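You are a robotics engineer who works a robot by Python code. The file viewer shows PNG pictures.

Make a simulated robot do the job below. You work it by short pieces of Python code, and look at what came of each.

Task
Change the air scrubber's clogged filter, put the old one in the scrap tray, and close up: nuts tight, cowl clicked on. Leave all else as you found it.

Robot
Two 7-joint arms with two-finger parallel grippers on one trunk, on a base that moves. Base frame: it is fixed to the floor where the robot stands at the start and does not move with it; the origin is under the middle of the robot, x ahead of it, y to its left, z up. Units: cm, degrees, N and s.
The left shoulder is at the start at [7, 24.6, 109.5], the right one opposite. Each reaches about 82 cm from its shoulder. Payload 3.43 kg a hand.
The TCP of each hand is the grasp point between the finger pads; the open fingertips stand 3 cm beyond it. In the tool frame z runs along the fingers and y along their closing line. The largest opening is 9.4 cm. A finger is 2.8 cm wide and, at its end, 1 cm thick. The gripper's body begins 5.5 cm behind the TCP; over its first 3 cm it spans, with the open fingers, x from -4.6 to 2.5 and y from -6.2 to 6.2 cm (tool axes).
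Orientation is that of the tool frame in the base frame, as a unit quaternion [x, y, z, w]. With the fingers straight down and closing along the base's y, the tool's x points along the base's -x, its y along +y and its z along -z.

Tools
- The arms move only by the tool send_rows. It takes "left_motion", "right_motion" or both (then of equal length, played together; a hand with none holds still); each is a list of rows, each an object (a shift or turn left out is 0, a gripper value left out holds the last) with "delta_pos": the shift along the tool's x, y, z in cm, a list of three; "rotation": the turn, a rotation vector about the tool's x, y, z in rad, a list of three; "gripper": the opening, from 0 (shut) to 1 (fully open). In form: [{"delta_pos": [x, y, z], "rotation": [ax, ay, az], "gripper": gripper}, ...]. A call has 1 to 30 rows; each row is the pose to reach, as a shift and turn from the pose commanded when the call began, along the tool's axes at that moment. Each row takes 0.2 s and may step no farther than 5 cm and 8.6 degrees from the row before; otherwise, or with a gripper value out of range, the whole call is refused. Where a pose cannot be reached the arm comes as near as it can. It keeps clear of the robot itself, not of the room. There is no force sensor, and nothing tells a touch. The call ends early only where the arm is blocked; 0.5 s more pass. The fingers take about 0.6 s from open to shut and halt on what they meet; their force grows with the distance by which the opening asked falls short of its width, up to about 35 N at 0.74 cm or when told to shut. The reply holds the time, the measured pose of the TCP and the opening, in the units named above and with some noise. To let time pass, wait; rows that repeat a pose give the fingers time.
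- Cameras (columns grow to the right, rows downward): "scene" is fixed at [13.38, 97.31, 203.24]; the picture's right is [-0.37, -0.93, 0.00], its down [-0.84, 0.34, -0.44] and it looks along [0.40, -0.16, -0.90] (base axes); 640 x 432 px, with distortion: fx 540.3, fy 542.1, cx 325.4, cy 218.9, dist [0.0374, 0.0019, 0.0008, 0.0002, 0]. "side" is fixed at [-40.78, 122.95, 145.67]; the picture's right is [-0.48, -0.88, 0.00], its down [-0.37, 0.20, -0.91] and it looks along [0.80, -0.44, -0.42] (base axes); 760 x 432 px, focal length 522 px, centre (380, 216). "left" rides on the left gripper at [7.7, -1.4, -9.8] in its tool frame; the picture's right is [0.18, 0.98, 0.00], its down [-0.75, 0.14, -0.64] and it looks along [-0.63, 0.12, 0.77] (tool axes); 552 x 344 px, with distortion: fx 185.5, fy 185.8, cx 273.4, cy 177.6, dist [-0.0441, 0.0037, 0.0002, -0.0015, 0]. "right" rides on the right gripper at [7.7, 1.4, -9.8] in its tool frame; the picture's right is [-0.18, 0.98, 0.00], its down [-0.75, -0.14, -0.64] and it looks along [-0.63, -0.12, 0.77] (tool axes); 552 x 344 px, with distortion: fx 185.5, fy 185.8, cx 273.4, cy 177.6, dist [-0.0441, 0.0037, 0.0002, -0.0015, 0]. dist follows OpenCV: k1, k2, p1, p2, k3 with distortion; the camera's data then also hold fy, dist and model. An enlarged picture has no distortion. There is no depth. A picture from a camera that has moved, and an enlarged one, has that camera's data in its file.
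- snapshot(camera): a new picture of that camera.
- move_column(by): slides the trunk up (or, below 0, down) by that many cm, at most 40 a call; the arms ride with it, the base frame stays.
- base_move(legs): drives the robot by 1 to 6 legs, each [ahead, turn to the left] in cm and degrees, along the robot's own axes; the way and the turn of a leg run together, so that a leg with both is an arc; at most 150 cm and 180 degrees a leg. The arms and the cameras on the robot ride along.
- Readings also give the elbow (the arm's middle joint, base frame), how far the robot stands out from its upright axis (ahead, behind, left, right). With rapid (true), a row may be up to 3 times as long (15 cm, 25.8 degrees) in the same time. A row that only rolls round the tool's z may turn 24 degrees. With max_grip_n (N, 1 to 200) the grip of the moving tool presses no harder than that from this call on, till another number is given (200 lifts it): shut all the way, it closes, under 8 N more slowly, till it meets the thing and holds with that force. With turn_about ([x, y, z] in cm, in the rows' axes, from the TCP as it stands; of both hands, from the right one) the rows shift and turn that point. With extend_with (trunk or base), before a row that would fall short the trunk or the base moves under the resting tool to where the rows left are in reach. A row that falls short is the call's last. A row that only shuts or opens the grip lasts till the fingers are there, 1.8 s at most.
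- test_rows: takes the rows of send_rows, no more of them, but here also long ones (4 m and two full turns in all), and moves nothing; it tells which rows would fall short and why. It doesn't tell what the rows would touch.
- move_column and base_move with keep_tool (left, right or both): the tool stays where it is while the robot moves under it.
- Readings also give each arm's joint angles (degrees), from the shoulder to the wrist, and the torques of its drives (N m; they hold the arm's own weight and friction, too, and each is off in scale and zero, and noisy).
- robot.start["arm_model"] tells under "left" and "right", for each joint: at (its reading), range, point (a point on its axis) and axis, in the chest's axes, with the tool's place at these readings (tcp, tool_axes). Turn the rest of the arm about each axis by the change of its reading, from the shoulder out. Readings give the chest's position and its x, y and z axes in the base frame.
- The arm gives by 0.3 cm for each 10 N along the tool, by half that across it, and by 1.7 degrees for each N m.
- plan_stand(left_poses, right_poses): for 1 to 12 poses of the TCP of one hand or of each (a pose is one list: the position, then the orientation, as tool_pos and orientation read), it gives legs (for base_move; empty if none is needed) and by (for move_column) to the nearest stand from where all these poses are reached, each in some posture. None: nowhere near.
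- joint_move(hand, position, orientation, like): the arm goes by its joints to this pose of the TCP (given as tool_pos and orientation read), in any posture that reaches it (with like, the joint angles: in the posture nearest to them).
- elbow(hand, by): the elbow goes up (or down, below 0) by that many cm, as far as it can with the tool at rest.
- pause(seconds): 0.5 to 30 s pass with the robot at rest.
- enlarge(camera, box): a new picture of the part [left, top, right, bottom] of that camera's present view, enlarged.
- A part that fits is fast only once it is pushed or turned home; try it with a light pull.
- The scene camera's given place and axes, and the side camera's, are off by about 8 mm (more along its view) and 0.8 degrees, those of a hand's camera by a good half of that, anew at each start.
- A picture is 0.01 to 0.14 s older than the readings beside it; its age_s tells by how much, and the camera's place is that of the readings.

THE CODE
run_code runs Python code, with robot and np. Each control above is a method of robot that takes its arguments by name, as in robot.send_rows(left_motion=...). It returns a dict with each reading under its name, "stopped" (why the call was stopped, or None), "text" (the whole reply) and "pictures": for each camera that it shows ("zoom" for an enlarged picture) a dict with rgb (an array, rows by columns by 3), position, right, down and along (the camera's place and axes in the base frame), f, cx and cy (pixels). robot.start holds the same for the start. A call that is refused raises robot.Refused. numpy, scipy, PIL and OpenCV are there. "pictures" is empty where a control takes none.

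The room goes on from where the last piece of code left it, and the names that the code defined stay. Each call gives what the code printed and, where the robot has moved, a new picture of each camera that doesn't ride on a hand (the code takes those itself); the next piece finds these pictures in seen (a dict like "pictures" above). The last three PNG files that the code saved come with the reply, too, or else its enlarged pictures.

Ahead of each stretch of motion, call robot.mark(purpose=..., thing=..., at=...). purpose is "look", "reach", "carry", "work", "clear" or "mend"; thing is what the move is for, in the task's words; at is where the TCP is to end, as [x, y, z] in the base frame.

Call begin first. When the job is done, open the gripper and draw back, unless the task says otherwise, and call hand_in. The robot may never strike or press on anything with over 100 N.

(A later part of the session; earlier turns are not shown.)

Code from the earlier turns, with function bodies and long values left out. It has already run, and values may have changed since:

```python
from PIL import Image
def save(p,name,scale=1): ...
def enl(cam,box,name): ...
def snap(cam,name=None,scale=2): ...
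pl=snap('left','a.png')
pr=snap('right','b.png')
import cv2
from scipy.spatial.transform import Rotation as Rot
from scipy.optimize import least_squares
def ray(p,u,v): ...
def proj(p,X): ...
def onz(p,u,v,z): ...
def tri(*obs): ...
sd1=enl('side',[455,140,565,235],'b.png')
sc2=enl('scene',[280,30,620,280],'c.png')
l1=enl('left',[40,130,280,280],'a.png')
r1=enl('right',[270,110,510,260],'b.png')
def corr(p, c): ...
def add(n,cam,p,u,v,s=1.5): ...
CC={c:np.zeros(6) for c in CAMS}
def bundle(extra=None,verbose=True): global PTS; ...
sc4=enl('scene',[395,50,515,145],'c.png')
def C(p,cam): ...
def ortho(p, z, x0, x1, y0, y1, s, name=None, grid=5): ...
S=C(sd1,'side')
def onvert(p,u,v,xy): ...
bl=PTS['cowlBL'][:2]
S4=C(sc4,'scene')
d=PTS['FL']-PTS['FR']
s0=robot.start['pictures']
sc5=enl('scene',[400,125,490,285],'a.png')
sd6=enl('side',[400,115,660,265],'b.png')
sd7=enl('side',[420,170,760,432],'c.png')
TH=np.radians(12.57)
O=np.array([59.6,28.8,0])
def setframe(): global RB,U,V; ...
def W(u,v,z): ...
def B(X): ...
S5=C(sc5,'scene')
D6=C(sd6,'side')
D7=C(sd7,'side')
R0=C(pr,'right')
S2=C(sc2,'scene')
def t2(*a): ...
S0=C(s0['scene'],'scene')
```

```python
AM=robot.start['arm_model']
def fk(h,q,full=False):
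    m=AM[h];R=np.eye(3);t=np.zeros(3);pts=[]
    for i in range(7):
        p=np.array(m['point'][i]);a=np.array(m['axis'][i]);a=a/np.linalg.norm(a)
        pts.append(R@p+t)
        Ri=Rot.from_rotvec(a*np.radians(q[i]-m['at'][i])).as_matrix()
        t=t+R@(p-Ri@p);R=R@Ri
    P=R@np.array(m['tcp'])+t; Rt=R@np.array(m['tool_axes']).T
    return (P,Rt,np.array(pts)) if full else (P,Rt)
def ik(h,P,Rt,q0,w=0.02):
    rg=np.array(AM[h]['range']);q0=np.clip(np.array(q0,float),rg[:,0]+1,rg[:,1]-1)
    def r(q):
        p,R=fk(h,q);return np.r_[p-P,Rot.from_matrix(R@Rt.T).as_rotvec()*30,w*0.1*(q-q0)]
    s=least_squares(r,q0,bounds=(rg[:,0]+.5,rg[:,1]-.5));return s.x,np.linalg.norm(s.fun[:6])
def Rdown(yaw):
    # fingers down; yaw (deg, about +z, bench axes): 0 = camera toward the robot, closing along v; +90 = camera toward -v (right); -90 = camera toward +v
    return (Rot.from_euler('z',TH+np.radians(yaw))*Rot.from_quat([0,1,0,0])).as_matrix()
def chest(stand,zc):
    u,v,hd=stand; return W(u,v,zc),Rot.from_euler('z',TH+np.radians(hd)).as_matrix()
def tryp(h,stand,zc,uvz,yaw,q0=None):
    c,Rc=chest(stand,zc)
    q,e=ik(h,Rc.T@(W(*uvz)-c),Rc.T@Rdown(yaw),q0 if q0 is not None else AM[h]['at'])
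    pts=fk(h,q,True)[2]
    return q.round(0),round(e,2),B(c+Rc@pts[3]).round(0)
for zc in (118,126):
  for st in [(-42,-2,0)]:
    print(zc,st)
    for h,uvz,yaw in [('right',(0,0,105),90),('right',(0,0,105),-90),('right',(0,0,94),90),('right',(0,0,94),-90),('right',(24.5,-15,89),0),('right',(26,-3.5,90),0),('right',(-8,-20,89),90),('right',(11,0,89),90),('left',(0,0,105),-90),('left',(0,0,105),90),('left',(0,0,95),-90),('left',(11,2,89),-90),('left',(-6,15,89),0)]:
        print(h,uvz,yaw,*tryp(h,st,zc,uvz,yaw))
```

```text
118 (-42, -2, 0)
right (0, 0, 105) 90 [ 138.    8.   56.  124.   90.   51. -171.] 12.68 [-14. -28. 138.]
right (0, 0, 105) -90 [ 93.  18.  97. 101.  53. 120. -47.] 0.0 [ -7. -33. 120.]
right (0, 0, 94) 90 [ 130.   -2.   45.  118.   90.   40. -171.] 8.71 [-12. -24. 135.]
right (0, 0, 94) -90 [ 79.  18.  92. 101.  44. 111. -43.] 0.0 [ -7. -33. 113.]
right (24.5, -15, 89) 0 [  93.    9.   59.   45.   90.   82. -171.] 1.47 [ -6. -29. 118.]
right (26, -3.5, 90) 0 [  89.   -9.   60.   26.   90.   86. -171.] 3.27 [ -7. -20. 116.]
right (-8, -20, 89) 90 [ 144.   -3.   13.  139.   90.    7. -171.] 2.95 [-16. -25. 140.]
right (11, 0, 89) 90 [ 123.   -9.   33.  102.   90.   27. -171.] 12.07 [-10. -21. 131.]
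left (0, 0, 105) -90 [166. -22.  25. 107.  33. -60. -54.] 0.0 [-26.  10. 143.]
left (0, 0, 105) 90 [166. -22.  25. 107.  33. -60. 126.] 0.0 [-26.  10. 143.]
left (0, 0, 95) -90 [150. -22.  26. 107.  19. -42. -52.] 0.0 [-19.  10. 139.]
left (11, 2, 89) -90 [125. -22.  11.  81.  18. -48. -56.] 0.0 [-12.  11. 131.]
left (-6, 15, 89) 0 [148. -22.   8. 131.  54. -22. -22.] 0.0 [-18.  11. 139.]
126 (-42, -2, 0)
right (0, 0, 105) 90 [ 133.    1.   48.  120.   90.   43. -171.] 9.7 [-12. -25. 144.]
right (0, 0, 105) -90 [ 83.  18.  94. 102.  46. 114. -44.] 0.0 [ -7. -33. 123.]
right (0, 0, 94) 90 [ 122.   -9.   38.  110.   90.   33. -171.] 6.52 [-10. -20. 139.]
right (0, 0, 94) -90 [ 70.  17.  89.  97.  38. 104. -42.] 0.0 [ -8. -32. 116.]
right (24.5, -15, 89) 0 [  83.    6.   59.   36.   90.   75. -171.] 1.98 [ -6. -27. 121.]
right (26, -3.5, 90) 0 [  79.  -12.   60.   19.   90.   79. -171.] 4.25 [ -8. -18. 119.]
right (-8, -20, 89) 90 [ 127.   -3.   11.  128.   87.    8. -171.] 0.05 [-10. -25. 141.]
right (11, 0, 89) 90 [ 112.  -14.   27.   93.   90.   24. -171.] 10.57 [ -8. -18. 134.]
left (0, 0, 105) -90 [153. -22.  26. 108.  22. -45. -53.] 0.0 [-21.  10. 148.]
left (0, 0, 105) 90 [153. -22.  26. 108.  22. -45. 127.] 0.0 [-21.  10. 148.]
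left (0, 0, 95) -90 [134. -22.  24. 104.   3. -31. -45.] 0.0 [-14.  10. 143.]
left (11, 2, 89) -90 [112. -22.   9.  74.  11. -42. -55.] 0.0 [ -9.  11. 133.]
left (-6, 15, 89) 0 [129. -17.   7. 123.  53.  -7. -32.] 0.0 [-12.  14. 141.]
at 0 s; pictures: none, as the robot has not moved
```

```python
def sols(h,stand,zc,uvz,yaw,n=24,seed=0):
    rng=np.random.default_rng(seed);rg=np.array(AM[h]['range']);out=[]
    c,Rc=chest(stand,zc)
    for i in range(n):
        q0=rng.uniform(rg[:,0]*.8,rg[:,1]*.8)
        q,e=ik(h,Rc.T@(W(*uvz)-c),Rc.T@Rdown(yaw),q0,w=0.002)
        if e<.05:
            el=B(c+Rc@fk(h,q,True)[2][3]); out.append((q.round(0),el.round(0)))
    return sorted(out,key=lambda a:(a[0][5]>0,a[1][2]))
st=(-39,2,0)
for uvz,yaw in [((24.5,-15,89),0),((26,-3.5,90),0),((-8,-19.5,89),-90),((0,0,94),-90)]:
    print(uvz,yaw)
    for q,el in sols('right',st,119.5,uvz,yaw,n=30):
        if el[2]>105: print('  ',q,el)
```

```text
(24.5, -15, 89) 0
   [  66.   19.  115.   55.  -82. -110.   66.] [ -6. -30. 109.]
   [  73.   21.  101.   55.  -74. -102.   64.] [ -5. -30. 112.]
   [ 87.  21.  73.  55. -56. -88.  59.] [ -4. -30. 117.]
   [ 89.  20.  68.  55. -53. -85.  57.] [ -4. -30. 118.]
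   [ 89.  20.  69.  55. -54. -86.  58.] [ -4. -30. 118.]
   [ 98.  14.  47.  55. -36. -74.  50.] [ -3. -28. 122.]
   [102.  10.  36.  55. -26. -70.  45.] [ -3. -26. 123.]
   [103.   8.  32.  55. -21. -68.  43.] [ -3. -25. 124.]
   [105.   5.  25.  55. -13. -66.  38.] [ -3. -24. 125.]
   [106.   4.  23.  55. -11. -65.  38.] [ -3. -24. 125.]
   [108. -13.  -7.  55.  31. -63.  19.] [ -4. -17. 125.]
   [106.   3.  22.  55.  -9. -65.  37.] [ -3. -23. 125.]
   [107. -17. -15.  55.  42. -65.  15.] [ -4. -15. 125.]
   [108. -14. -10.  55.  34. -63.  18.] [ -4. -16. 125.]
   [108. -13.  -8.  55.  32. -63.  18.] [ -4. -16. 125.]
   [108.  -4.   8.  55.   9. -63.  28.] [ -4. -20. 126.]
   [108.  -8.   1.  55.  18. -62.  24.] [ -4. -19. 126.]
   [108.  -5.   6.  55.  12. -62.  27.] [ -4. -20. 126.]
   [  90.   20.   66.   55.   80.   84. -171.] [ -4. -30. 118.]
   [  90.   20.   66.   55.   80.   84. -171.] [ -4. -30. 118.]
   [  90.   20.   66.   55.   80.   84. -171.] [ -4. -30. 118.]
   [  90.   20.   66.   55.   80.   84. -171.] [ -4. -30. 118.]
   [  98.   15.   49.   55.  100.   75. -171.] [ -3. -28. 121.]
   [ 105.  -22.  -26.   55. -161.   68.  154.] [ -5. -13. 124.]
   [108.  -7.   3.  55. 162.  62. 171.] [ -4. -19. 126.]
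(26, -3.5, 90) 0
   [  76.   -4.  105.   28.  -79. -102.   62.] [ -4. -18. 113.]
   [ 78.  -3.  96.  28. -71. -99.  62.] [ -4. -18. 114.]
   [ 83.  -3.  78.  28. -55. -94.  59.] [ -4. -18. 115.]
   [ 83.  -3.  76.  28. -53. -93.  59.] [ -4. -18. 116.]
   [ 85.  -4.  69.  28. -47. -91.  58.] [ -4. -18. 116.]
   [ 87.  -5.  60.  28. -39. -89.  56.] [ -3. -18. 117.]
   [ 91.  -8.  45.  28. -23. -85.  52.] [ -4. -17. 118.]
   [ 95. -14.  18.  28.   5. -80.  45.] [ -4. -15. 119.]
   [ 93. -11.  29.  28.  -8. -82.  48.] [ -4. -16. 119.]
   [ 95. -21.  -7.  28.  33. -80.  39.] [ -5. -13. 119.]
   [ 95. -14.  17.  28.   5. -80.  45.] [ -4. -15. 119.]
   [ 96. -18.   1.  28.  23. -80.  41.] [ -4. -13. 119.]
   [ 95. -22. -12.  28.  38. -80.  38.] [ -5. -12. 119.]
   [ 95. -22. -15.  28.  41. -80.  37.] [ -5. -12. 119.]
   [ 95. -21. -11.  28.  36. -80.  38.] [ -5. -13. 119.]
   [ 95. -14.  19.  28.   4. -80.  45.] [ -4. -15. 119.]
   [ 93. -11.  31.  28. -10. -82.  49.] [ -4. -16. 119.]
(-8, -19.5, 89) -90
   [  95.   70.   59.  141.  -85.  -86. -171.] [-20. -49. 119.]
   [  95.   70.   59.  141.  -85.  -86. -171.] [-20. -49. 119.]
   [  95.   70.   59.  141.  -85.  -86. -171.] [-20. -49. 119.]
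   [146. -22.   3. 141.  88. -19.  28.] [-15. -11. 140.]
   [146. -22.   3. 141.  88. -19.  28.] [-15. -11. 140.]
   [146. -21.   3. 141.  86. -18.  28.] [-14. -12. 140.]
   [144.  -2.   6. 141. -33.  -4. 132.] [-13. -21. 141.]
   [144.  -4.   6. 141.  -6.  -4. 105.] [-13. -20. 141.]
   [144.  -5.   6. 141.   6.  -4.  93.] [-13. -20. 141.]
   [143.   4.   8. 141. -67. -10. 165.] [-12. -24. 141.]
   [144.  -5.   6. 141.  18.  -4.  82.] [-13. -20. 141.]
   [143.   8.   8. 141. -73. -13. 171.] [-12. -26. 141.]
   [144.  -2.   6. 141. -31.  -4. 130.] [-13. -21. 141.]
   [144.  -6.   6. 141.  22.  -4.  79.] [-13. -19. 141.]
   [144.  -3.   6. 141. -15.  -4. 114.] [-13. -21. 141.]
   [144.  -4.   6. 141.  -3.  -4. 102.] [-13. -20. 141.]
   [ 39.  71. 115. 141.  29. 105. -56.] [-23. -49. 111.]
   [ 40.  71. 114. 141.  30. 105. -56.] [-23. -49. 111.]
   [ 55.  73.  99. 141.  34. 100. -52.] [-22. -49. 113.]
   [ 67.  73.  87. 141.  37.  96. -49.] [-22. -49. 115.]
   [ 74.  73.  80. 141.  39.  94. -47.] [-21. -49. 116.]
   [108.  66.  46. 141.  50.  80. -37.] [-18. -48. 122.]
   [115.  63.  39. 141.  53.  75. -34.] [-18. -48. 124.]
   [130.  49.  23. 141.  64.  58. -25.] [-15. -44. 130.]
   [136.  36.  16. 141.  74.  43. -18.] [-13. -39. 135.]
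   [139.  28.  14. 141.  79.  35. -15.] [-13. -36. 137.]
   [ 145.  -12.    5.  141. -114.    9. -149.] [-13. -16. 141.]
   [144.  -3.   6. 141. 158.   4. -63.] [-13. -21. 141.]
(0, 0, 94) -90
   [ 111.   18.   60.  113.  -58.  -72. -164.] [ -5. -29. 128.]
   [ 114.   17.   57.  113.  -57.  -69. -166.] [ -5. -29. 130.]
   [ 118.   14.   53.  113.  -54.  -64. -169.] [ -6. -27. 131.]
   [ 121.   12.   51.  113.  -52.  -61. -171.] [ -6. -26. 133.]
   [134.  -1.  40. 113. -35. -44. 171.] [-10. -20. 138.]
   [134.  -1.  40. 113. -35. -44. 171.] [-10. -20. 138.]
   [134.  -1.  40. 113. -35. -44. 171.] [-10. -20. 138.]
   [136.  -4.  38. 113. -30. -42. 167.] [-10. -19. 139.]
   [137.  -5.  37. 113. -27. -41. 165.] [-11. -18. 139.]
   [149. -22.  28. 113.  13. -35. 130.] [-16. -10. 141.]
   [146. -19.  30. 113.   3. -35. 139.] [-15. -12. 141.]
   [149. -22.  28. 113.  13. -35. 130.] [-16. -10. 141.]
   [149. -22.  28. 113.  13. -35. 130.] [-16. -10. 141.]
   [149. -22.  28. 113.  13. -35. 130.] [-16. -10. 141.]
   [146. -17.  31. 113.  -0. -35. 141.] [-15. -13. 141.]
   [146. -18.  30. 113.   1. -35. 140.] [-15. -12. 141.]
   [ 64.  25. 104. 113.  25. 125. -52.] [ -7. -32. 108.]
   [ 71.  27.  97. 113.  35. 116. -44.] [ -6. -33. 111.]
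   [ 74.  27.  94. 113.  39. 113. -42.] [ -6. -33. 112.]
   [ 79.  27.  90. 113.  44. 108. -39.] [ -5. -33. 114.]
   [ 83.  27.  86. 113.  49. 103. -36.] [ -5. -33. 116.]
   [ 91.  26.  79. 113.  58.  95. -32.] [ -5. -33. 119.]
   [106.  21.  65. 113.  74.  79. -26.] [ -5. -31. 126.]
   [110.  19.  61. 113.  79.  74. -25.] [ -5. -30. 128.]
   [121.  12.  51. 113.  95.  61. -24.] [ -6. -26. 133.]
   [140.  -8.  35. 113. 139.  38. -41.] [-12. -17. 140.]
at 0 s; pictures: none, as the robot has not moved
```

```python
def ik3(h,stand,zc,uvz,yaw,q0,j3):
    c,Rc=chest(stand,zc);P=Rc.T@(W(*uvz)-c);Rt=Rc.T@Rdown(yaw)
    def r(x):
        q=np.r_[x[:2],j3,x[2:]];p,R=fk(h,q);return np.r_[p-P,Rot.from_matrix(R@Rt.T).as_rotvec()*30]
    s=least_squares(r,np.delete(np.array(q0,float),2));q=np.r_[s.x[:2],j3,s.x[2:]]
    return q.round(0),round(np.linalg.norm(s.fun),2),B(c+Rc@fk(h,q,True)[2][3]).round(0)
for st in [(-39,2,0),(-39,-2,5),(-40,-5,10)]:
    print(st)
    for h,uvz,yaw,q0 in [('right',(24.5,-15,89),0,[90,20,66,55,80,84,-171]),('right',(25.5,-4,90),0,[90,0,66,35,80,84,-171]),('right',(-8,-19,89),-90,[74,73,80,141,39,94,-47]),('left',(0,0,96),90,[110,20,-50,100,40,-70,120]),('left',(-8,-19,89),-90,[110,0,-50,80,40,-70,-40])]:
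        for j3 in ((45,65,90) if h=='right' else (-45,-75)):
            print('  ',h,uvz,*ik3(h,st,119.5,uvz,yaw,q0,j3))
```

```text
(-39, 2, 0)
   right (24.5, -15, 89) [  99.   14.   45.   55.  105.   74. -172.] 0.0 [ -3. -27. 122.]
   right (24.5, -15, 89) [  91.   19.   65.   55.   81.   83. -171.] 0.0 [ -4. -30. 119.]
   right (24.5, -15, 89) [  78.   22.   90.   55.   54.   96. -176.] 0.0 [ -5. -31. 114.]
   right (25.5, -4, 90) [  93.   -5.   45.   35.  108.   82. -173.] 0.0 [ -3. -18. 119.]
   right (25.5, -4, 90) [  88.   -1.   65.   35.   84.   88. -173.] 0.0 [ -3. -19. 117.]
   right (25.5, -4, 90) [  80.    1.   90.   35.   54.   98. -176.] 0.0 [ -3. -20. 114.]
   right (-8, -19, 89) [109.  64.  45. 141.  51.  78. -35.] 0.0 [-18. -48. 122.]
   right (-8, -19, 89) [ 89.  70.  65. 141.  43.  88. -42.] 0.0 [-20. -49. 118.]
   right (-8, -19, 89) [ 64.  72.  90. 141.  36.  97. -49.] 0.0 [-21. -49. 114.]
   left (0, 0, 96) [ 133. -102.  -45.  107.  134. -110.  117.] 0.0 [-34.  -2. 115.]
   left (0, 0, 96) [ 276.  -94.  -75.  274.   59.   97. -119.] 0.0 [-33.  -2. 120.]
   left (-8, -19, 89) [ 177. -134.  -45.   76.  197. -136.    4.] 0.0 [-31.   4. 101.]
   left (-8, -19, 89) [  84. -101.  -75.   76.  108.  -83.  -40.] 0.0 [-35.  -2. 119.]
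(-39, -2, 5)
   right (24.5, -15, 89) [ 101.   18.   45.   62.  103.   72. -164.] 0.0 [ -1. -30. 123.]
   right (24.5, -15, 89) [  92.   24.   65.   62.   80.   82. -164.] 0.0 [ -2. -33. 119.]
   right (24.5, -15, 89) [  78.   27.   90.   62.   54.   96. -169.] 0.0 [ -2. -34. 114.]
   right (25.5, -4, 90) [  96.   -1.   45.   41.  108.   79. -166.] 0.0 [ -1. -21. 120.]
   right (25.5, -4, 90) [  89.    4.   65.   41.   83.   87. -165.] 0.0 [ -1. -23. 118.]
   right (25.5, -4, 90) [  80.    6.   90.   41.   54.   98. -169.] 0.0 [ -1. -23. 114.]
   right (-8, -19, 89) [108.  62.  45. 143.  49.  78. -25.] 0.0 [-12. -49. 122.]
   right (-8, -19, 89) [ 88.  68.  65. 143.  41.  89. -33.] 0.0 [-14. -50. 118.]
   right (-8, -19, 89) [ 63.  70.  90. 143.  33.  99. -40.] 0.0 [-16. -51. 114.]
   left (0, 0, 96) [ 133. -102.  -45.  108.  134. -110.  111.] 0.0 [-33.  -6. 115.]
   left (0, 0, 96) [ 276.  -94.  -75.  274.   59.   97. -125.] 0.0 [-33.  -6. 120.]
   left (-8, -19, 89) [ 153. -125.  -45.   82.  163. -120.  -23.] 0.06 [-37.  -2. 105.]
   left (-8, -19, 89) [  84. -106.  -75.   82.  109.  -83.  -47.] 0.0 [-37.  -6. 119.]
(-40, -5, 10)
   right (24.5, -15, 89) [ 102.   22.   45.   64.  101.   71. -160.] 0.0 [ -0. -32. 123.]
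   right (24.5, -15, 89) [  92.   28.   65.   64.   79.   82. -160.] 0.0 [ -0. -34. 119.]
   right (24.5, -15, 89) [  78.   31.   90.   64.   54.   96. -165.] 0.0 [ -1. -36. 114.]
   right (25.5, -4, 90) [  96.    2.   45.   42.  107.   79. -163.] 0.0 [ -0. -22. 120.]
   right (25.5, -4, 90) [  89.    7.   65.   42.   83.   87. -162.] 0.0 [ -0. -24. 118.]
   right (25.5, -4, 90) [  80.    9.   90.   42.   55.   98. -166.] 0.0 [ -0. -25. 114.]
   right (-8, -19, 89) [108.  61.  45. 144.  49.  78. -19.] 0.0 [ -9. -49. 122.]
   right (-8, -19, 89) [ 88.  67.  65. 144.  41.  89. -27.] 0.0 [-11. -51. 118.]
   right (-8, -19, 89) [ 62.  69.  90. 144.  33. 100. -35.] 0.0 [-13. -52. 114.]
   left (0, 0, 96) [ 132.  -98.  -45.  105.  130. -107.  105.] 0.0 [-33.  -8. 117.]
   left (0, 0, 96) [ 276.  -96.  -75.  277.   59.   97. -129.] 0.0 [-32.  -8. 120.]
   left (-8, -19, 89) [ 153. -125.  -45.   83.  163. -120.  -28.] 0.35 [-38.  -5. 105.]
   left (-8, -19, 89) [  84. -107.  -75.   84.  110.  -83.  -52.] 0.0 [-38.  -9. 119.]
at 0 s; pictures: none, as the robot has not moved
```

```python
for st,L in [((-39,-1,4),[('left',(0,0,96),90,[110,20,60,100,-50,-70,120]),('left',(0,0,96),-90,[110,20,60,100,-50,-70,-60]),('left',(-8,-19,89),-90,[110,0,60,80,-50,-70,-40]),('left',(11,-3,89),-90,[110,0,60,80,-50,-70,-40]),('left',(-12,25,112),-90,[110,40,60,120,-50,-70,-40])]),
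   ((-38,-7,-10),[('left',(0,0,96),90,[110,20,60,100,-50,-70,120]),('left',(24.5,-15,89),0,[90,0,60,40,-50,-70,30]),('left',(26,-4,90),0,[90,0,60,40,-50,-70,30]),('left',(-8,-19,89),90,[110,0,60,80,-50,-70,120]),('right',(0,0,96),-90,[110,0,60,80,70,80,-40])])]:
    print(st)
    for h,uvz,yaw,q0 in L:
        for j3 in (30,55,80):
            print('  ',h,uvz,yaw,*ik3(h,st,119.5,uvz,yaw,q0,j3))
```

```text
(-39, -1, 4)
   left (0, 0, 96) 90 [155. -31.  30. 108.  30. -42. 122.] 0.0 [-20.   9. 140.]
   left (0, 0, 96) 90 [121.   7.  55. 108. -47. -64. 186.] 0.0 [ -8.  27. 133.]
   left (0, 0, 96) 90 [ 93.  19.  80. 108. -61. -97. 204.] 0.0 [ -6.  33. 121.]
   left (0, 0, 96) -90 [155. -31.  30. 108.  30. -42. -58.] 0.0 [-20.   9. 140.]
   left (0, 0, 96) -90 [121.   7.  55. 108. -47. -64.   6.] 0.0 [ -8.  27. 133.]
   left (0, 0, 96) -90 [ 93.  19.  80. 108. -61. -97.  24.] 0.0 [ -6.  33. 121.]
   left (-8, -19, 89) -90 [154. -69.  30.  70.  59. -63. -38.] 3.29 [-26.  -3. 126.]
   left (-8, -19, 89) -90 [116. -33.  55.  81. -36. -58.  14.] 0.0 [-11.   8. 128.]
   left (-8, -19, 89) -90 [ 77. -18.  80.  81. -71. -99.  37.] 0.0 [ -7.  14. 113.]
   left (11, -3, 89) -90 [117. -20.  30.  74. -12. -54. -30.] 0.0 [ -8.  15. 129.]
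   left (11, -3, 89) -90 [101.  -3.  55.  74. -47. -71.  -7.] 0.0 [ -5.  22. 123.]
   left (11, -3, 89) -90 [ 83.   5.  80.  74. -66. -93.   4.] 0.0 [ -5.  26. 115.]
   left (-12, 25, 112) -90 [ 177.   73.   30.  145.  -23. -110.    2.] 0.0 [-33.  51. 129.]
   left (-12, 25, 112) -90 [ 153.   80.   55.  145.  -21. -120.   11.] 0.0 [-31.  52. 125.]
   left (-12, 25, 112) -90 [ 128.   81.   80.  145.  -20. -125.   16.] 0.0 [-30.  53. 124.]
(-38, -7, -10)
   left (0, 0, 96) 90 [143.  20.  30. 131. -47. -45. 180.] 0.0 [ -7.  21. 140.]
   left (0, 0, 96) 90 [117.  45.  55. 131. -63. -78. 202.] 0.0 [ -3.  31. 128.]
   left (0, 0, 96) 90 [ 91.  52.  80. 131. -65. -99. 210.] 0.0 [ -3.  33. 120.]
   left (24.5, -15, 89) 0 [ 97. -12.  30.  37. -11. -76.  62.] 0.0 [ -0.   4. 120.]
   left (24.5, -15, 89) 0 [ 90.  -5.  55.  37. -37. -83.  70.] 0.0 [  1.   6. 118.]
   left (24.5, -15, 89) 0 [ 82.  -1.  80.  37. -59. -93.  76.] 0.0 [  1.   8. 115.]
   left (26, -4, 90) 0 [106.   5.  30.  58. -18. -67.  55.] 0.0 [  1.  12. 125.]
   left (26, -4, 90) 0 [ 97.  15.  55.  58. -43. -78.  68.] 0.0 [  2.  16. 121.]
   left (26, -4, 90) 0 [ 85.  20.  80.  58. -61. -92.  76.] 0.0 [  2.  18. 116.]
   left (-8, -19, 89) 90 [156. -54.  30. 102.  63. -44. 122.] 3.68 [-22.  -9. 133.]
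   left (-8, -19, 89) 90 [114.  -6.  55. 109. -59. -57. 216.] 0.0 [ -1.   6. 129.]
   left (-8, -19, 89) 90 [ 78.   9.  80. 109. -74. -99. 232.] 0.0 [  1.  13. 113.]
   right (0, 0, 96) -90 [171. -62.  30.  87. 215.  69. -99.] 1.52 [-27.  -7. 131.]
   right (0, 0, 96) -90 [126. -18.  55.  90. 119.  61. -36.] 0.0 [-11. -25. 134.]
   right (0, 0, 96) -90 [ 94.  -4.  80.  90.  65.  95. -35.] 0.0 [ -6. -32. 121.]
at 0 s; pictures: none, as the robot has not moved
```

```python
from scipy.spatial.transform import Slerp
last={}
def meas(h,r=None):
    r=r or last
    return np.array(r[h+'_tool_pos'],float),Rot.from_quat(r[h+'_orientation']).as_matrix()
def read(n=6):
    rs=[robot.snapshot(camera='left') for i in range(n)]
    out={}
    for h in('left','right'):
        out[h]=(np.mean([r[h+'_tool_pos'] for r in rs],0),Rot.from_quat([r[h+'_orientation'] for r in rs]).mean().as_matrix())
        out[h+'_w']=np.mean([r[h+'_width'] for r in rs]);out[h+'_t']=np.mean([r[h+'_joint torques'] for r in rs],0);out[h+'_q']=np.mean([r[h+'_joint angles'] for r in rs],0)
        out[h+'_sd']=np.std([r[h+'_tool_pos'] for r in rs],0)
    last.update(rs[-1]);return out
cmd={};grip={'left':1.0,'right':1.0}
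def sync(hs=('left','right')):
    o=read()
    for h in hs: cmd[h]=o[h]
    return o
def ypr(R):
    # yaw (bench) and tilt of the fingers toward u, v in degrees
    z=RB.T@R[:,2];x=RB.T@R[:,0]
    return np.array([np.degrees(np.arctan2(-x[1],-x[0])),np.degrees(np.arcsin(z[0])),np.degrees(np.arcsin(z[1]))])
def show(r=None,hs=('left','right')):
    r=r or last
    for h in hs:
        P,R=meas(h,r);print(h,'uvz',B(P),'yaw,tilt',ypr(R),'w',r[h+'_width'],'q',r[h+'_joint angles'],'el',B(r[h+'_elbow']).round(0))
    print('t',r['time_s'],'chest',r['chest position'],'stopped',r['stopped'])
def plan(h,wps,v=4.0,w=8.0,rad=3.0,n=None,g=None,gspan=(0,1),acc=1.6):
    # wps: list of (P,R) ; returns list of (P,R,grip). v cm/row, w deg/row
    P0,R0=cmd[h];Ps=[P0]+[np.array(p,float) for p,_ in wps];Rs=[R0]+[r for _,r in wps]
    # dense path, param k in [0,len]
    ks=np.linspace(0,len(wps),200*len(wps)+1)
    D=np.c_[[np.interp(ks,range(len(Ps)),[p[i] for p in Ps]) for i in range(3)]].T
    for j in range(1,len(Ps)-1):
        a,b=Ps[j]-Ps[j-1],Ps[j+1]-Ps[j];la,lb=np.linalg.norm(a),np.linalg.norm(b)
        if min(la,lb)<1e-3: continue
        rr=rad[j-1] if hasattr(rad,'__len__') else rad
        if rr<=0: continue
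        fa,fb=min(rr/la,.5),min(rr/lb,.5);A_,B_=Ps[j]-a*fa,Ps[j]+b*fb
        m=(ks>=j-fa)&(ks<=j+fb);t=np.where(ks[m]<j,.5*(ks[m]-(j-fa))/fa,.5+.5*(ks[m]-j)/fb)[:,None]
        D[m]=(1-t)**2*A_+2*t*(1-t)*Ps[j]+t*t*B_
    sl=Slerp(range(len(Rs)),Rot.from_matrix(np.array(Rs)));RR=sl(ks)
    dp=np.linalg.norm(np.diff(D,axis=0),axis=1);dr=np.degrees((RR[1:]*RR[:-1].inv()).magnitude())
    vs=np.array(v if hasattr(v,'__len__') else [v]*len(wps),float)[np.minimum(((ks[1:]+ks[:-1])/2).astype(int),len(wps)-1)]
    c=np.maximum(np.maximum(dp/vs,dr/w),1e-7)   # rows per piece at full speed
    L=np.maximum(dp,dr*.5)+1e-7;s=np.r_[0,np.cumsum(L)];vm=np.r_[L/c,0];vm[0]=0
    for i in range(1,len(vm)): vm[i]=min(vm[i],np.sqrt(vm[i-1]**2+2*acc*L[i-1]))
    for i in range(len(vm)-2,-1,-1): vm[i]=min(vm[i],np.sqrt(vm[i+1]**2+2*acc*L[i]))
    T=np.r_[0,np.cumsum(2*L/(vm[1:]+vm[:-1]+1e-9))]
    N=max(int(np.ceil(T[-1])),1) if n is None else n
    kk=np.interp(np.arange(1,N+1)/N*T[-1],T,ks);out=[]
    for i,k in enumerate(kk):
        gg=None
        if g is not None: gg=grip[h]+(g-grip[h])*np.clip(((i+1)/N-gspan[0])/(gspan[1]-gspan[0]),0,1)
        out.append((np.array([np.interp(k,ks,D[:,j]) for j in range(3)]),sl(min(k,len(wps))).as_matrix(),gg))
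    return out
def torows(h,seq):
    P0,R0=cmd[h];rows=[]
    for P,R,g in seq:
        d={'delta_pos':[float(x) for x in R0.T@(P-P0)],'rotation':[float(x) for x in Rot.from_matrix(R0.T@R).as_rotvec()]}
        if g is not None: d['gripper']=float(np.clip(g,0,1))
        rows.append(d)
    return rows
def test(**seqs):
    r=robot.test_rows(**{h+'_motion':torows(h,s if len(s)<=30 else [s[i] for i in np.linspace(0,len(s)-1,30).round().astype(int)]) for h,s in seqs.items()});print(r['text']);return r
def run(opts={},quiet=False,**seqs):
    N=max(len(s) for s in seqs.values());seqs={h:list(s)+[s[-1]]*(N-len(s)) for h,s in seqs.items()}
    k=int(np.ceil(N/30));m=int(np.ceil(N/k))
    for i in range(0,N,m):
        r=robot.send_rows(**{h+'_motion':torows(h,s[i:i+m]) for h,s in seqs.items()},**opts);last.update(r)
        for h,s in seqs.items():
            ch=s[i:i+m];cmd[h]=(ch[-1][0],ch[-1][1])
            gs=[x[2] for x in ch if x[2] is not None]
            if gs: grip[h]=gs[-1]
        if r['stopped']:
            print('STOPPED',r['text']);raise RuntimeError('stopped: '+str(r['stopped']))
    if not quiet: show(r,list(seqs))
    return r
o=sync();print(o['left_sd'],o['left'][0],o['right'][0],ypr(o['left'][1]))
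Rrel=lambda yaw:(Rot.from_euler('z',np.radians(yaw))*Rot.from_quat([0,1,0,0])).as_matrix()
sl_=plan('left',[([36,14,108],Rrel(-80))]);sr_=plan('right',[([29,-29,110],Rrel(-80))],n=len(sl_))
print(len(sl_));test(left=sl_,right=sr_);
```

```text
Traceback (most recent call last):
  File "code15", line 79, in <module>
    o=sync();print(o['left_sd'],o['left'][0],o['right'][0],ypr(o['left'][1]))
  File "code15", line 16, in sync
    o=read()
  File "code15", line 10, in read
    out[h]=(np.mean([r[h+'_tool_pos'] for r in rs],0),Rot.from_quat([r[h+'_orientation'] for r in rs]).mean().as_matrix())
                     ~^^^^^^^^^^^^^^^
KeyError: 'left_tool_pos'
at 0 s; pictures: none, as the robot has not moved
```

```python
r=robot.snapshot(camera='left');print([k for k in r],r['text'])
r=robot.test_rows(left_motion=[{'delta_pos':[0,0,-1]}]);print([k for k in r],r['text'])
print([m for m in dir(robot) if not m.startswith('_')])
ps=[robot.snapshot(camera='left')['pictures']['left'] for i in range(4)]
for p in ps: print(repr(p['position'].tolist()),p['along'].tolist())
```

```text
['stopped', 'text', 'taken', 'pictures'] taken
['stopped', 'text', 'every row is in reach', 'pictures'] every row is in reach
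['Refused', 'start']
[27.0, 45.72, 114.66] [0.6304, 0.1179, -0.7672]
[27.0, 45.72, 114.66] [0.6304, 0.1179, -0.7672]
[27.0, 45.72, 114.66] [0.6304, 0.1179, -0.7672]
[27.0, 45.72, 114.66] [0.6304, 0.1179, -0.7672]
at 0 s; pictures: scene, side
```

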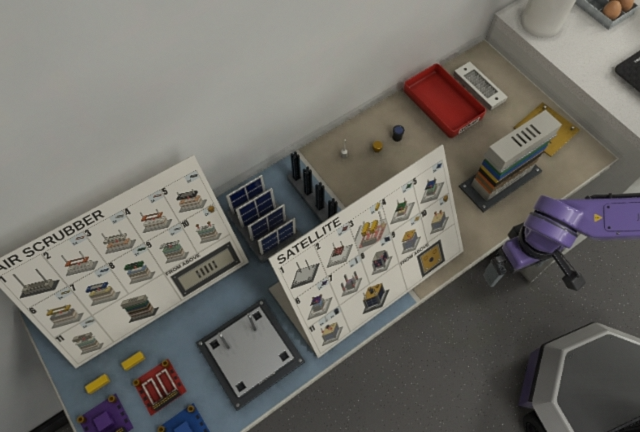

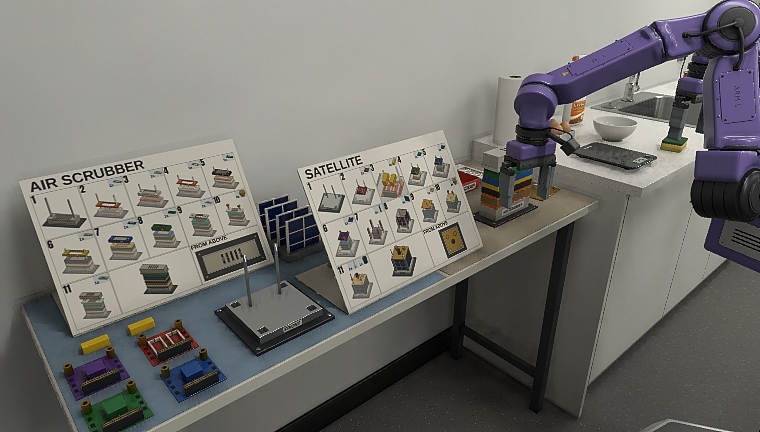

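```python
last.update({k:v for k,v in robot.start.items() if k!='pictures'})
def sync(hs=('left','right'),rs=None):
    rs=rs or [last]
    for h in hs: cmd[h]=(np.mean([r[h+'_tool_pos'] for r in rs],0),Rot.from_quat([r[h+'_orientation'] for r in rs]).mean().as_matrix())
sync()
Rrel=lambda yaw:(Rot.from_euler('z',np.radians(yaw))*Rot.from_quat([0,1,0,0])).as_matrix()
sl_=plan('left',[([36,14,108],Rrel(-80))]);sr_=plan('right',[([29,-29,110],Rrel(-80))],n=len(sl_))
print(len(sl_));test(left=sl_,right=sr_);
P=lambda u,v,z,yaw:[float(x) for x in np.r_[W(u,v,z),Rot.from_matrix(Rdown(yaw)).as_quat()]]
r=robot.plan_stand(left_poses=[P(0,0,110,-90),P(0,0,94,-90),P(24.5,-15,89,0),P(26,-4,90,0),P(-8,-19,89,-90),P(11,-3,89,-90)],right_poses=[P(0,0,96,-90),P(0,0,110,-90)]);print(r['text'])
print(W(-38,-6.5,0))
```

```text
13
left hand would fall short: row 4, 5, 6, 7, 8, 9, 10, 11, 12, 13 (row 4: the arm would meet the robot's body; short by 1.5 cm and 4.0 degrees; another posture of the arm reaches the last pose; with extend_with the robot looks for a place from which the rows are in reach)
legs: [[0.0, 53.1], [37.5, 0.0], [0.0, -83.1]]
by: 10.0
[23.93 14.19  0.  ]
at 0 s; pictures: scene, side
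```

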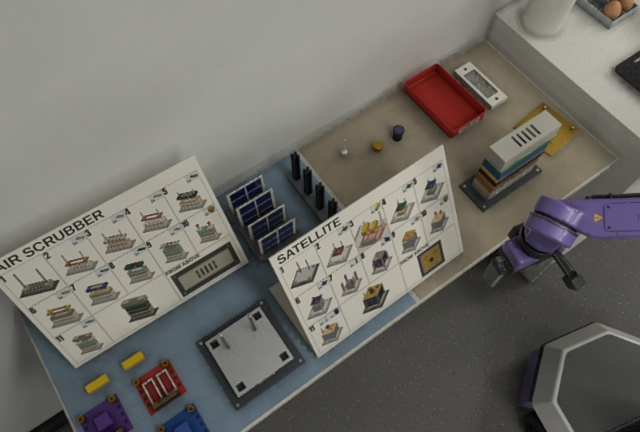

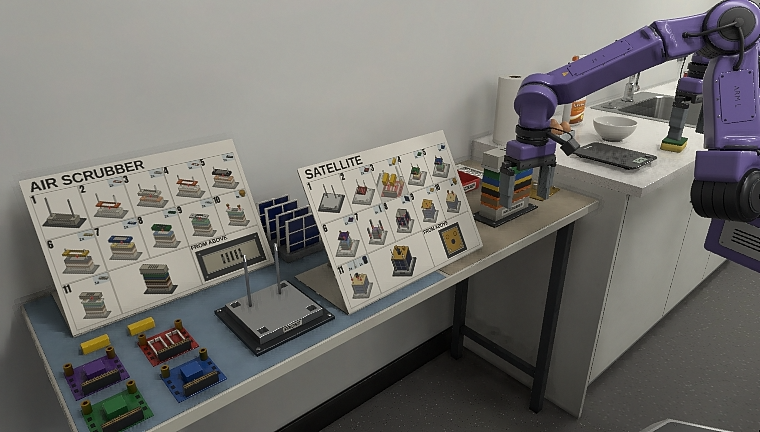

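```python
def Prel(st,zc,u,v,z,yaw):
    c,Rc=chest(st,zc);return [float(x) for x in np.r_[Rc.T@(W(u,v,z)-c)+[0,0,109.55],Rot.from_matrix(Rc.T@Rdown(yaw)).as_quat()]]
LP=[(0,0,110,-90),(0,0,94,-90),(24.5,-15,89,0),(24.5,-15,95,0),(26,-4,90,0),(-8,-19,89,-90),(11,-3,89,-90),(0,6.2,105,-90)];RP=[(0,0,96,-90),(0,0,110,-90)]
for st in [(-38,-6.5,-10),(-37,-6,-13),(-36,-5,-15),(-36,-3,-20)]:
    r=robot.plan_stand(left_poses=[Prel(st,119.5,*a) for a in LP],right_poses=[Prel(st,119.5,*a) for a in RP]);print(st,r['text'].replace('\n',' '))
    for h,uvz,yaw,q0 in [('left',(24.5,-15,89),0,[90,0,60,40,-50,-70,30]),('left',(0,6.2,105),-90,[110,20,60,100,-50,-70,0]),('left',(0,0,112),-90,[110,20,60,100,-50,-70,0]),('right',(0,0,110),-90,[110,0,60,80,70,80,-40])]:
        print('   ',h,uvz,*ik3(h,st,119.5,uvz,yaw,q0,70))
```

```text
(-38, -6.5, -10) legs: [[0.0, -90.0], [-15.0, 0.0], [0.0, 60.0]] by: -10.0
    left (24.5, -15, 89) [ 85.  -4.  70.  35. -50. -89.  74.] 0.0 [  0.   7. 116.]
    left (0, 6.2, 105) [ 119.   64.   70.  136.  -45. -103.   22.] 0.0 [ -9.  39. 126.]
    left (0, 0, 112) [ 131.   48.   70.  127.  -30. -101.   24.] 0.0 [ -7.  33. 133.]
    right (0, 0, 110) [132.  -7.  70.  89. 110.  85. -44.] 0.0 [-13. -30. 138.]
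(-37, -6, -13) legs: [[0.0, -90.0], [-7.5, 0.0], [0.0, 75.0]] by: -10.0
    left (24.5, -15, 89) [ 87.   5.  70.  48. -53. -87.  80.] 0.0 [  4.  10. 117.]
    left (0, 6.2, 105) [ 120.   69.   70.  140.  -44. -105.   26.] 0.0 [ -7.  39. 125.]
    left (0, 0, 112) [ 133.   51.   70.  131.  -29. -102.   28.] 0.0 [ -5.  33. 133.]
    right (0, 0, 110) [134.  -9.  70.  89. 113.  83. -45.] 0.0 [-14. -29. 138.]
(-36, -5, -15) legs: [[0.0, -90.0], [-7.5, 0.0], [0.0, 75.0]] by: -10.0
    left (24.5, -15, 89) [ 88.   9.  70.  54. -54. -86.  84.] 0.0 [  6.  11. 118.]
    left (0, 6.2, 105) [ 120.   70.   70.  143.  -44. -106.   30.] 0.0 [ -5.  39. 125.]
    left (0, 0, 112) [ 134.   52.   70.  133.  -28. -102.   31.] 0.0 [ -3.  33. 133.]
    right (0, 0, 110) [136.  -9.  70.  91. 116.  81. -46.] 0.0 [-14. -29. 139.]
(-36, -3, -20) legs: [[0.0, 66.8], [57.12, 0.0], [0.0, -156.8]] by: 10.0
    left (24.5, -15, 89) [ 89.  15.  70.  59. -56. -85.  88.] 0.0 [  8.  12. 118.]
    left (0, 6.2, 105) [ 121.   73.   70.  146.  -43. -107.   35.] 0.0 [ -3.  40. 124.]
    left (0, 0, 112) [ 134.   55.   70.  135.  -28. -103.   37.] 0.0 [ -0.  34. 132.]
    right (0, 0, 110) [137. -11.  70.  90. 117.  81. -51.] 0.0 [-16. -27. 139.]
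at 0 s; pictures: scene, side
```

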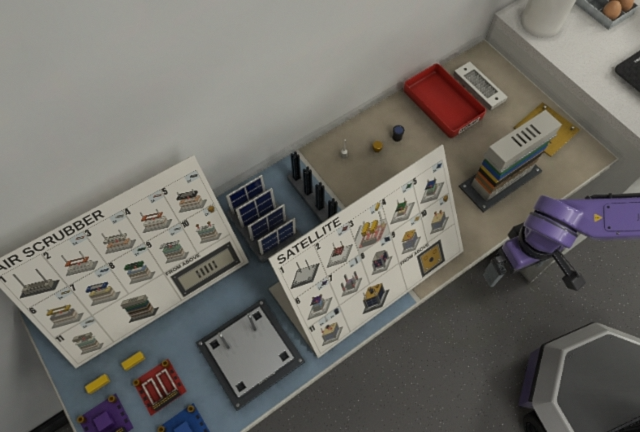

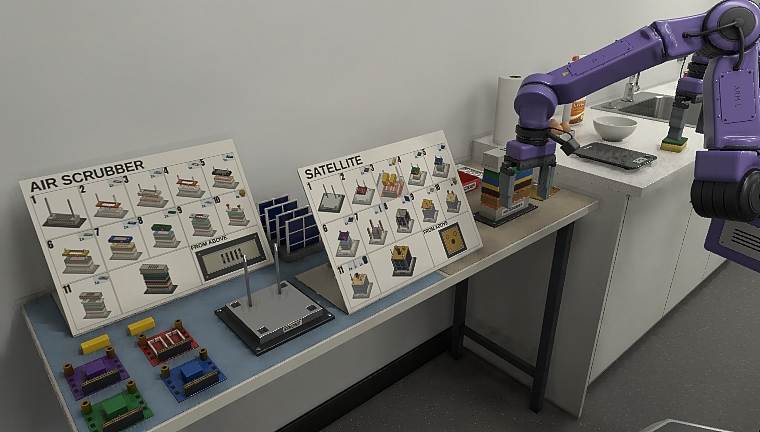

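```python
for st,zc in [((-38,-6.5,-10),119.5),((-38,-6.5,-14),119.5),((-38,-6.5,-14),114.5)]:
    print(st,zc)
    for a in LP: print('  L',a,robot.plan_stand(left_poses=[Prel(st,zc,*a)])['text'].replace('\n',' '))
    for a in RP: print('  R',a,robot.plan_stand(right_poses=[Prel(st,zc,*a)])['text'].replace('\n',' '))
```

```text
(-38, -6.5, -10) 119.5
  L (0, 0, 110, -90) legs: [] by: 0.0
  L (0, 0, 94, -90) legs: [] by: 0.0
  L (24.5, -15, 89, 0) legs: [[15.0, 0.0]] by: 0.0
  L (24.5, -15, 95, 0) legs: [[15.0, 0.0]] by: 0.0
  L (26, -4, 90, 0) legs: [[7.5, 0.0]] by: 0.0
  L (-8, -19, 89, -90) legs: [] by: 0.0
  L (11, -3, 89, -90) legs: [] by: 0.0
  L (0, 6.2, 105, -90) legs: [] by: 0.0
  R (0, 0, 96, -90) legs: [] by: 0.0
  R (0, 0, 110, -90) legs: [] by: 0.0
(-38, -6.5, -14) 119.5
  L (0, 0, 110, -90) legs: [] by: 0.0
  L (0, 0, 94, -90) legs: [] by: 0.0
  L (24.5, -15, 89, 0) legs: [[0.0, -45.0], [10.61, 0.0], [0.0, 45.0]] by: 0.0
  L (24.5, -15, 95, 0) legs: [[0.0, -45.0], [10.61, 0.0], [0.0, 45.0]] by: 0.0
  L (26, -4, 90, 0) legs: [[7.5, 0.0]] by: 0.0
  L (-8, -19, 89, -90) legs: [] by: 0.0
  L (11, -3, 89, -90) legs: [] by: 0.0
  L (0, 6.2, 105, -90) legs: [] by: 0.0
  R (0, 0, 96, -90) legs: [] by: 0.0
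  R (0, 0, 110, -90) legs: [] by: 0.0
(-38, -6.5, -14) 114.5
  L (0, 0, 110, -90) legs: [] by: 0.0
  L (0, 0, 94, -90) legs: [] by: 0.0
  L (24.5, -15, 89, 0) legs: [[0.0, -45.0], [10.61, 0.0], [0.0, 45.0]] by: 0.0
  L (24.5, -15, 95, 0) legs: [[0.0, -45.0], [10.61, 0.0], [0.0, 45.0]] by: 0.0
  L (26, -4, 90, 0) legs: [[7.5, 0.0]] by: 0.0
  L (-8, -19, 89, -90) legs: [] by: 0.0
  L (11, -3, 89, -90) legs: [] by: 0.0
  L (0, 6.2, 105, -90) legs: [] by: 0.0
  R (0, 0, 96, -90) legs: [] by: 0.0
  R (0, 0, 110, -90) legs: [] by: 10.0
at 0 s; pictures: scene, side
```

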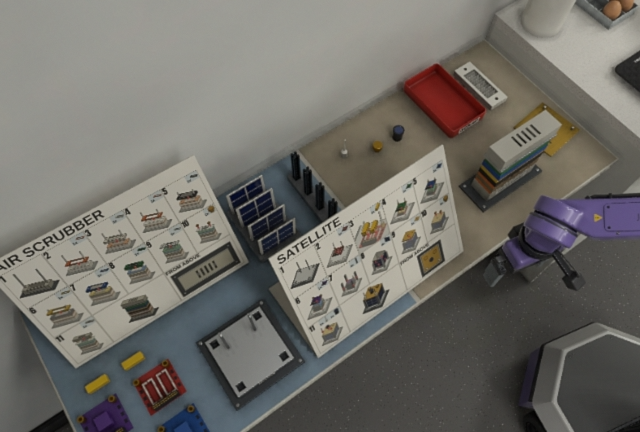

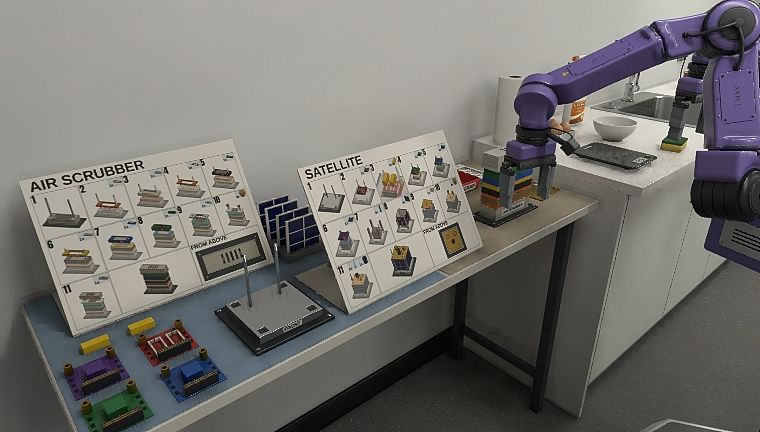

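```python
for h,sy in(('left',24.6),('right',-24.6)):
  for ang in ((-20,0) if h=='left' else (20,)):
    seq=[(np.array([45,sy+(10 if h=='left' else 20),90.]),Rrel(0 if h=='left' else -20),None)]+[(np.array([7+d*np.cos(np.radians(ang)),sy+d*np.sin(np.radians(ang)),79.]),Rrel(10 if h=='left' else -20),None) for d in (50,54,56,57,58,59,60,61,62,63)]
    print(h,ang);test(**{h:seq})
```

```text
left -20
left hand would fall short: row 10, 11 (row 10: the arm is stretched; short by 0.4 cm and 0.0 degrees; no clear posture reaches the last pose from here; it does with the base 10.0 cm ahead and 0.0 to the left; it does with the tool turned by [5.0, -30.0, 0.0] degrees about the base axes; with extend_with the robot looks for a place from which the rows are in reach)
left 0
left hand would fall short: row 10, 11 (row 10: the arm is stretched; short by 0.4 cm and 0.0 degrees; no clear posture reaches the last pose from here; it does with the base 10.0 cm ahead and 0.0 to the left; it does with the tool turned by [5.0, -30.0, 0.0] degrees about the base axes; with extend_with the robot looks for a place from which the rows are in reach)
right 20
right hand would fall short: row 10, 11 (row 10: the arm is stretched; short by 0.5 cm and 0.0 degrees; no clear posture reaches the last pose from here; it does with the base 10.0 cm ahead and 0.0 to the left; it does with the tool turned by [13.0, -27.0, 0.0] degrees about the base axes; with extend_with the robot looks for a place from which the rows are in reach)
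at 0 s; pictures: scene, side
```

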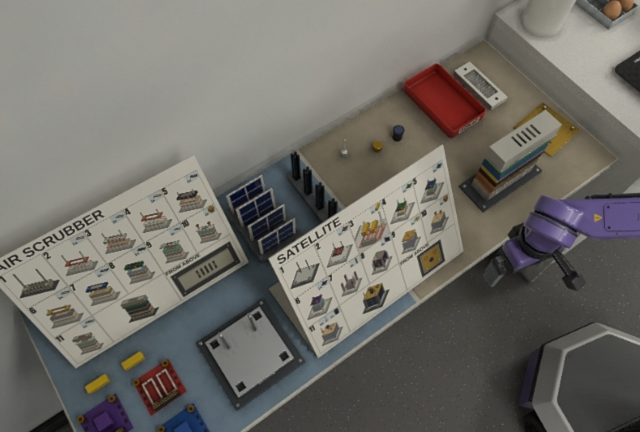

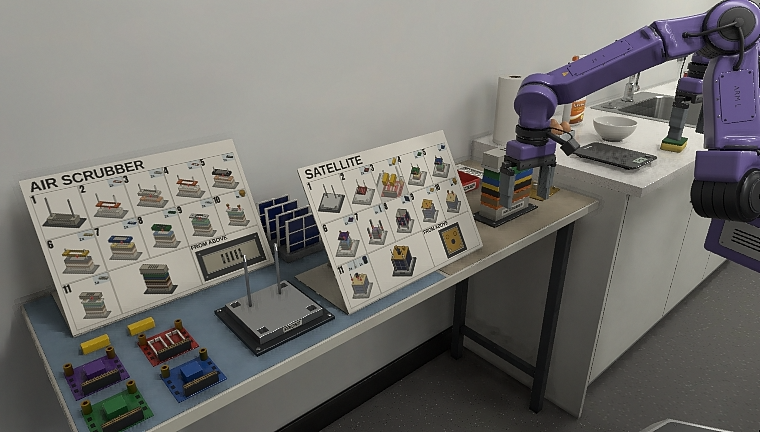

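```python
robot.mark(purpose='reach',thing='cowl',at=[float(x) for x in W(0,0,114)])
sr_=plan('right',[([34,-33,106],Rrel(-78))],v=4.5)
r=test(right=sr_)
assert 'every row' in r['text']
run(right=sr_)
q,e=ik('left',np.array([35.8,14.7,104-109.55]),Rrel(-78),[125,48,70,127,-35,-98,24]);print(q,e)
r=robot.joint_move(hand='left',position=[35.8,14.7,104],orientation=[float(x) for x in Rot.from_matrix(Rrel(-78)).as_quat()],like=[float(x) for x in q]);last.update(r);print(r['text'])
r=robot.move_column(by=10);last.update(r);show()
```

```text
every row is in reach
right uvz [-38.31 -55.01 106.09] yaw,tilt [-90.48   0.07  -0.09] w 9.38 q [122.2, 87.1, 87.5, 129.2, 53.0, 145.2, -114.0] el [-66. -70. 112.]
t 3.3 chest [-0.11, -0.04, 109.54] stopped None
[ 133.58   51.34   71.19  127.22  -25.63 -106.2    26.4 ] 0.00021208025610544608
time_s: 6.7
left_tool_pos: [35.79, 14.71, 103.89]
left_orientation: [0.631, 0.776, -0.001, 0.0]
left_width: 9.41
left_joint angles: [137.2, 50.5, 67.4, 127.2, -25.4, -103.6, 23.9]
left_joint torques: [9.33, -2.4, 7.43, -4.71, -0.04, 0.05, -0.04]
left_elbow: [21.73, 45.17, 123.91]
right_tool_pos: [34.2, -33.25, 106.09]
right_orientation: [0.629, 0.777, 0.0, 0.0]
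right_width: 9.38
right_joint angles: [122.1, 87.1, 87.5, 129.1, 53.1, 145.2, -113.9]
right_joint torques: [6.72, -4.95, 6.46, -2.76, 0.09, -0.04, 0.0]
right_elbow: [10.75, -53.45, 111.72]
trunk travel left (down, up): [-67.5, 16.5]
robot x, y, heading: [0.3, 0.32, 0.1]
stands out: [42.2, 27.2, 52.4, 60.1]
chest position: [-0.11, -0.05, 109.54]
chest axes: [[1.0, 0.0, -0.0001], [0.0, 1.0, 0.0001], [0.0001, -0.0001, 1.0]]
left uvz [-26.3   -8.55 113.96] yaw,tilt [-90.8   -0.09  -0.07] w 9.41 q [137.5, 50.3, 67.2, 127.1, -25.1, -103.6, 23.7] el [-33.  24. 134.]
right uvz [-38.3  -54.92 115.97] yaw,tilt [-90.48   0.     0.  ] w 9.38 q [121.9, 87.1, 87.9, 129.1, 52.9, 145.5, -114.2] el [-65. -70. 122.]
t 8.5 chest [0.04, 0.02, 119.36] stopped None
at 9 s; pictures: scene, side
```

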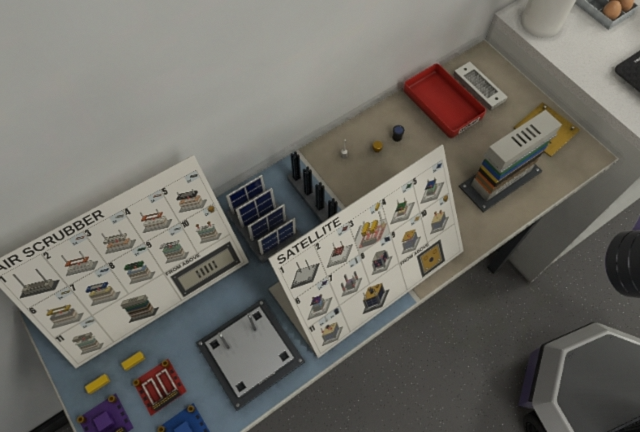

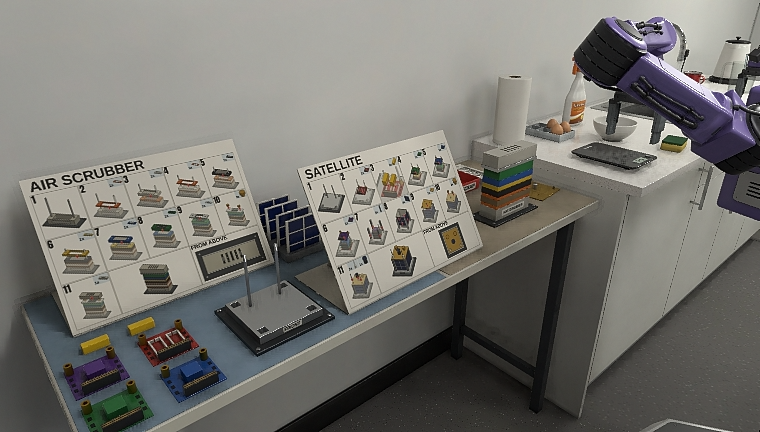

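```python
sdA=enl('side',[470,135,545,230],'a.png')
scA=enl('scene',[460,108,570,212],'b.png')
im=Image.fromarray(sdA['rgb']).crop((230,0,560,432)).resize((990,1296),Image.LANCZOS);im.save('a.png')
print(sdA['f'],scA['f'])
```

```text
2373.7 2277.0
at 9 s; pictures: b.png, a.png
```

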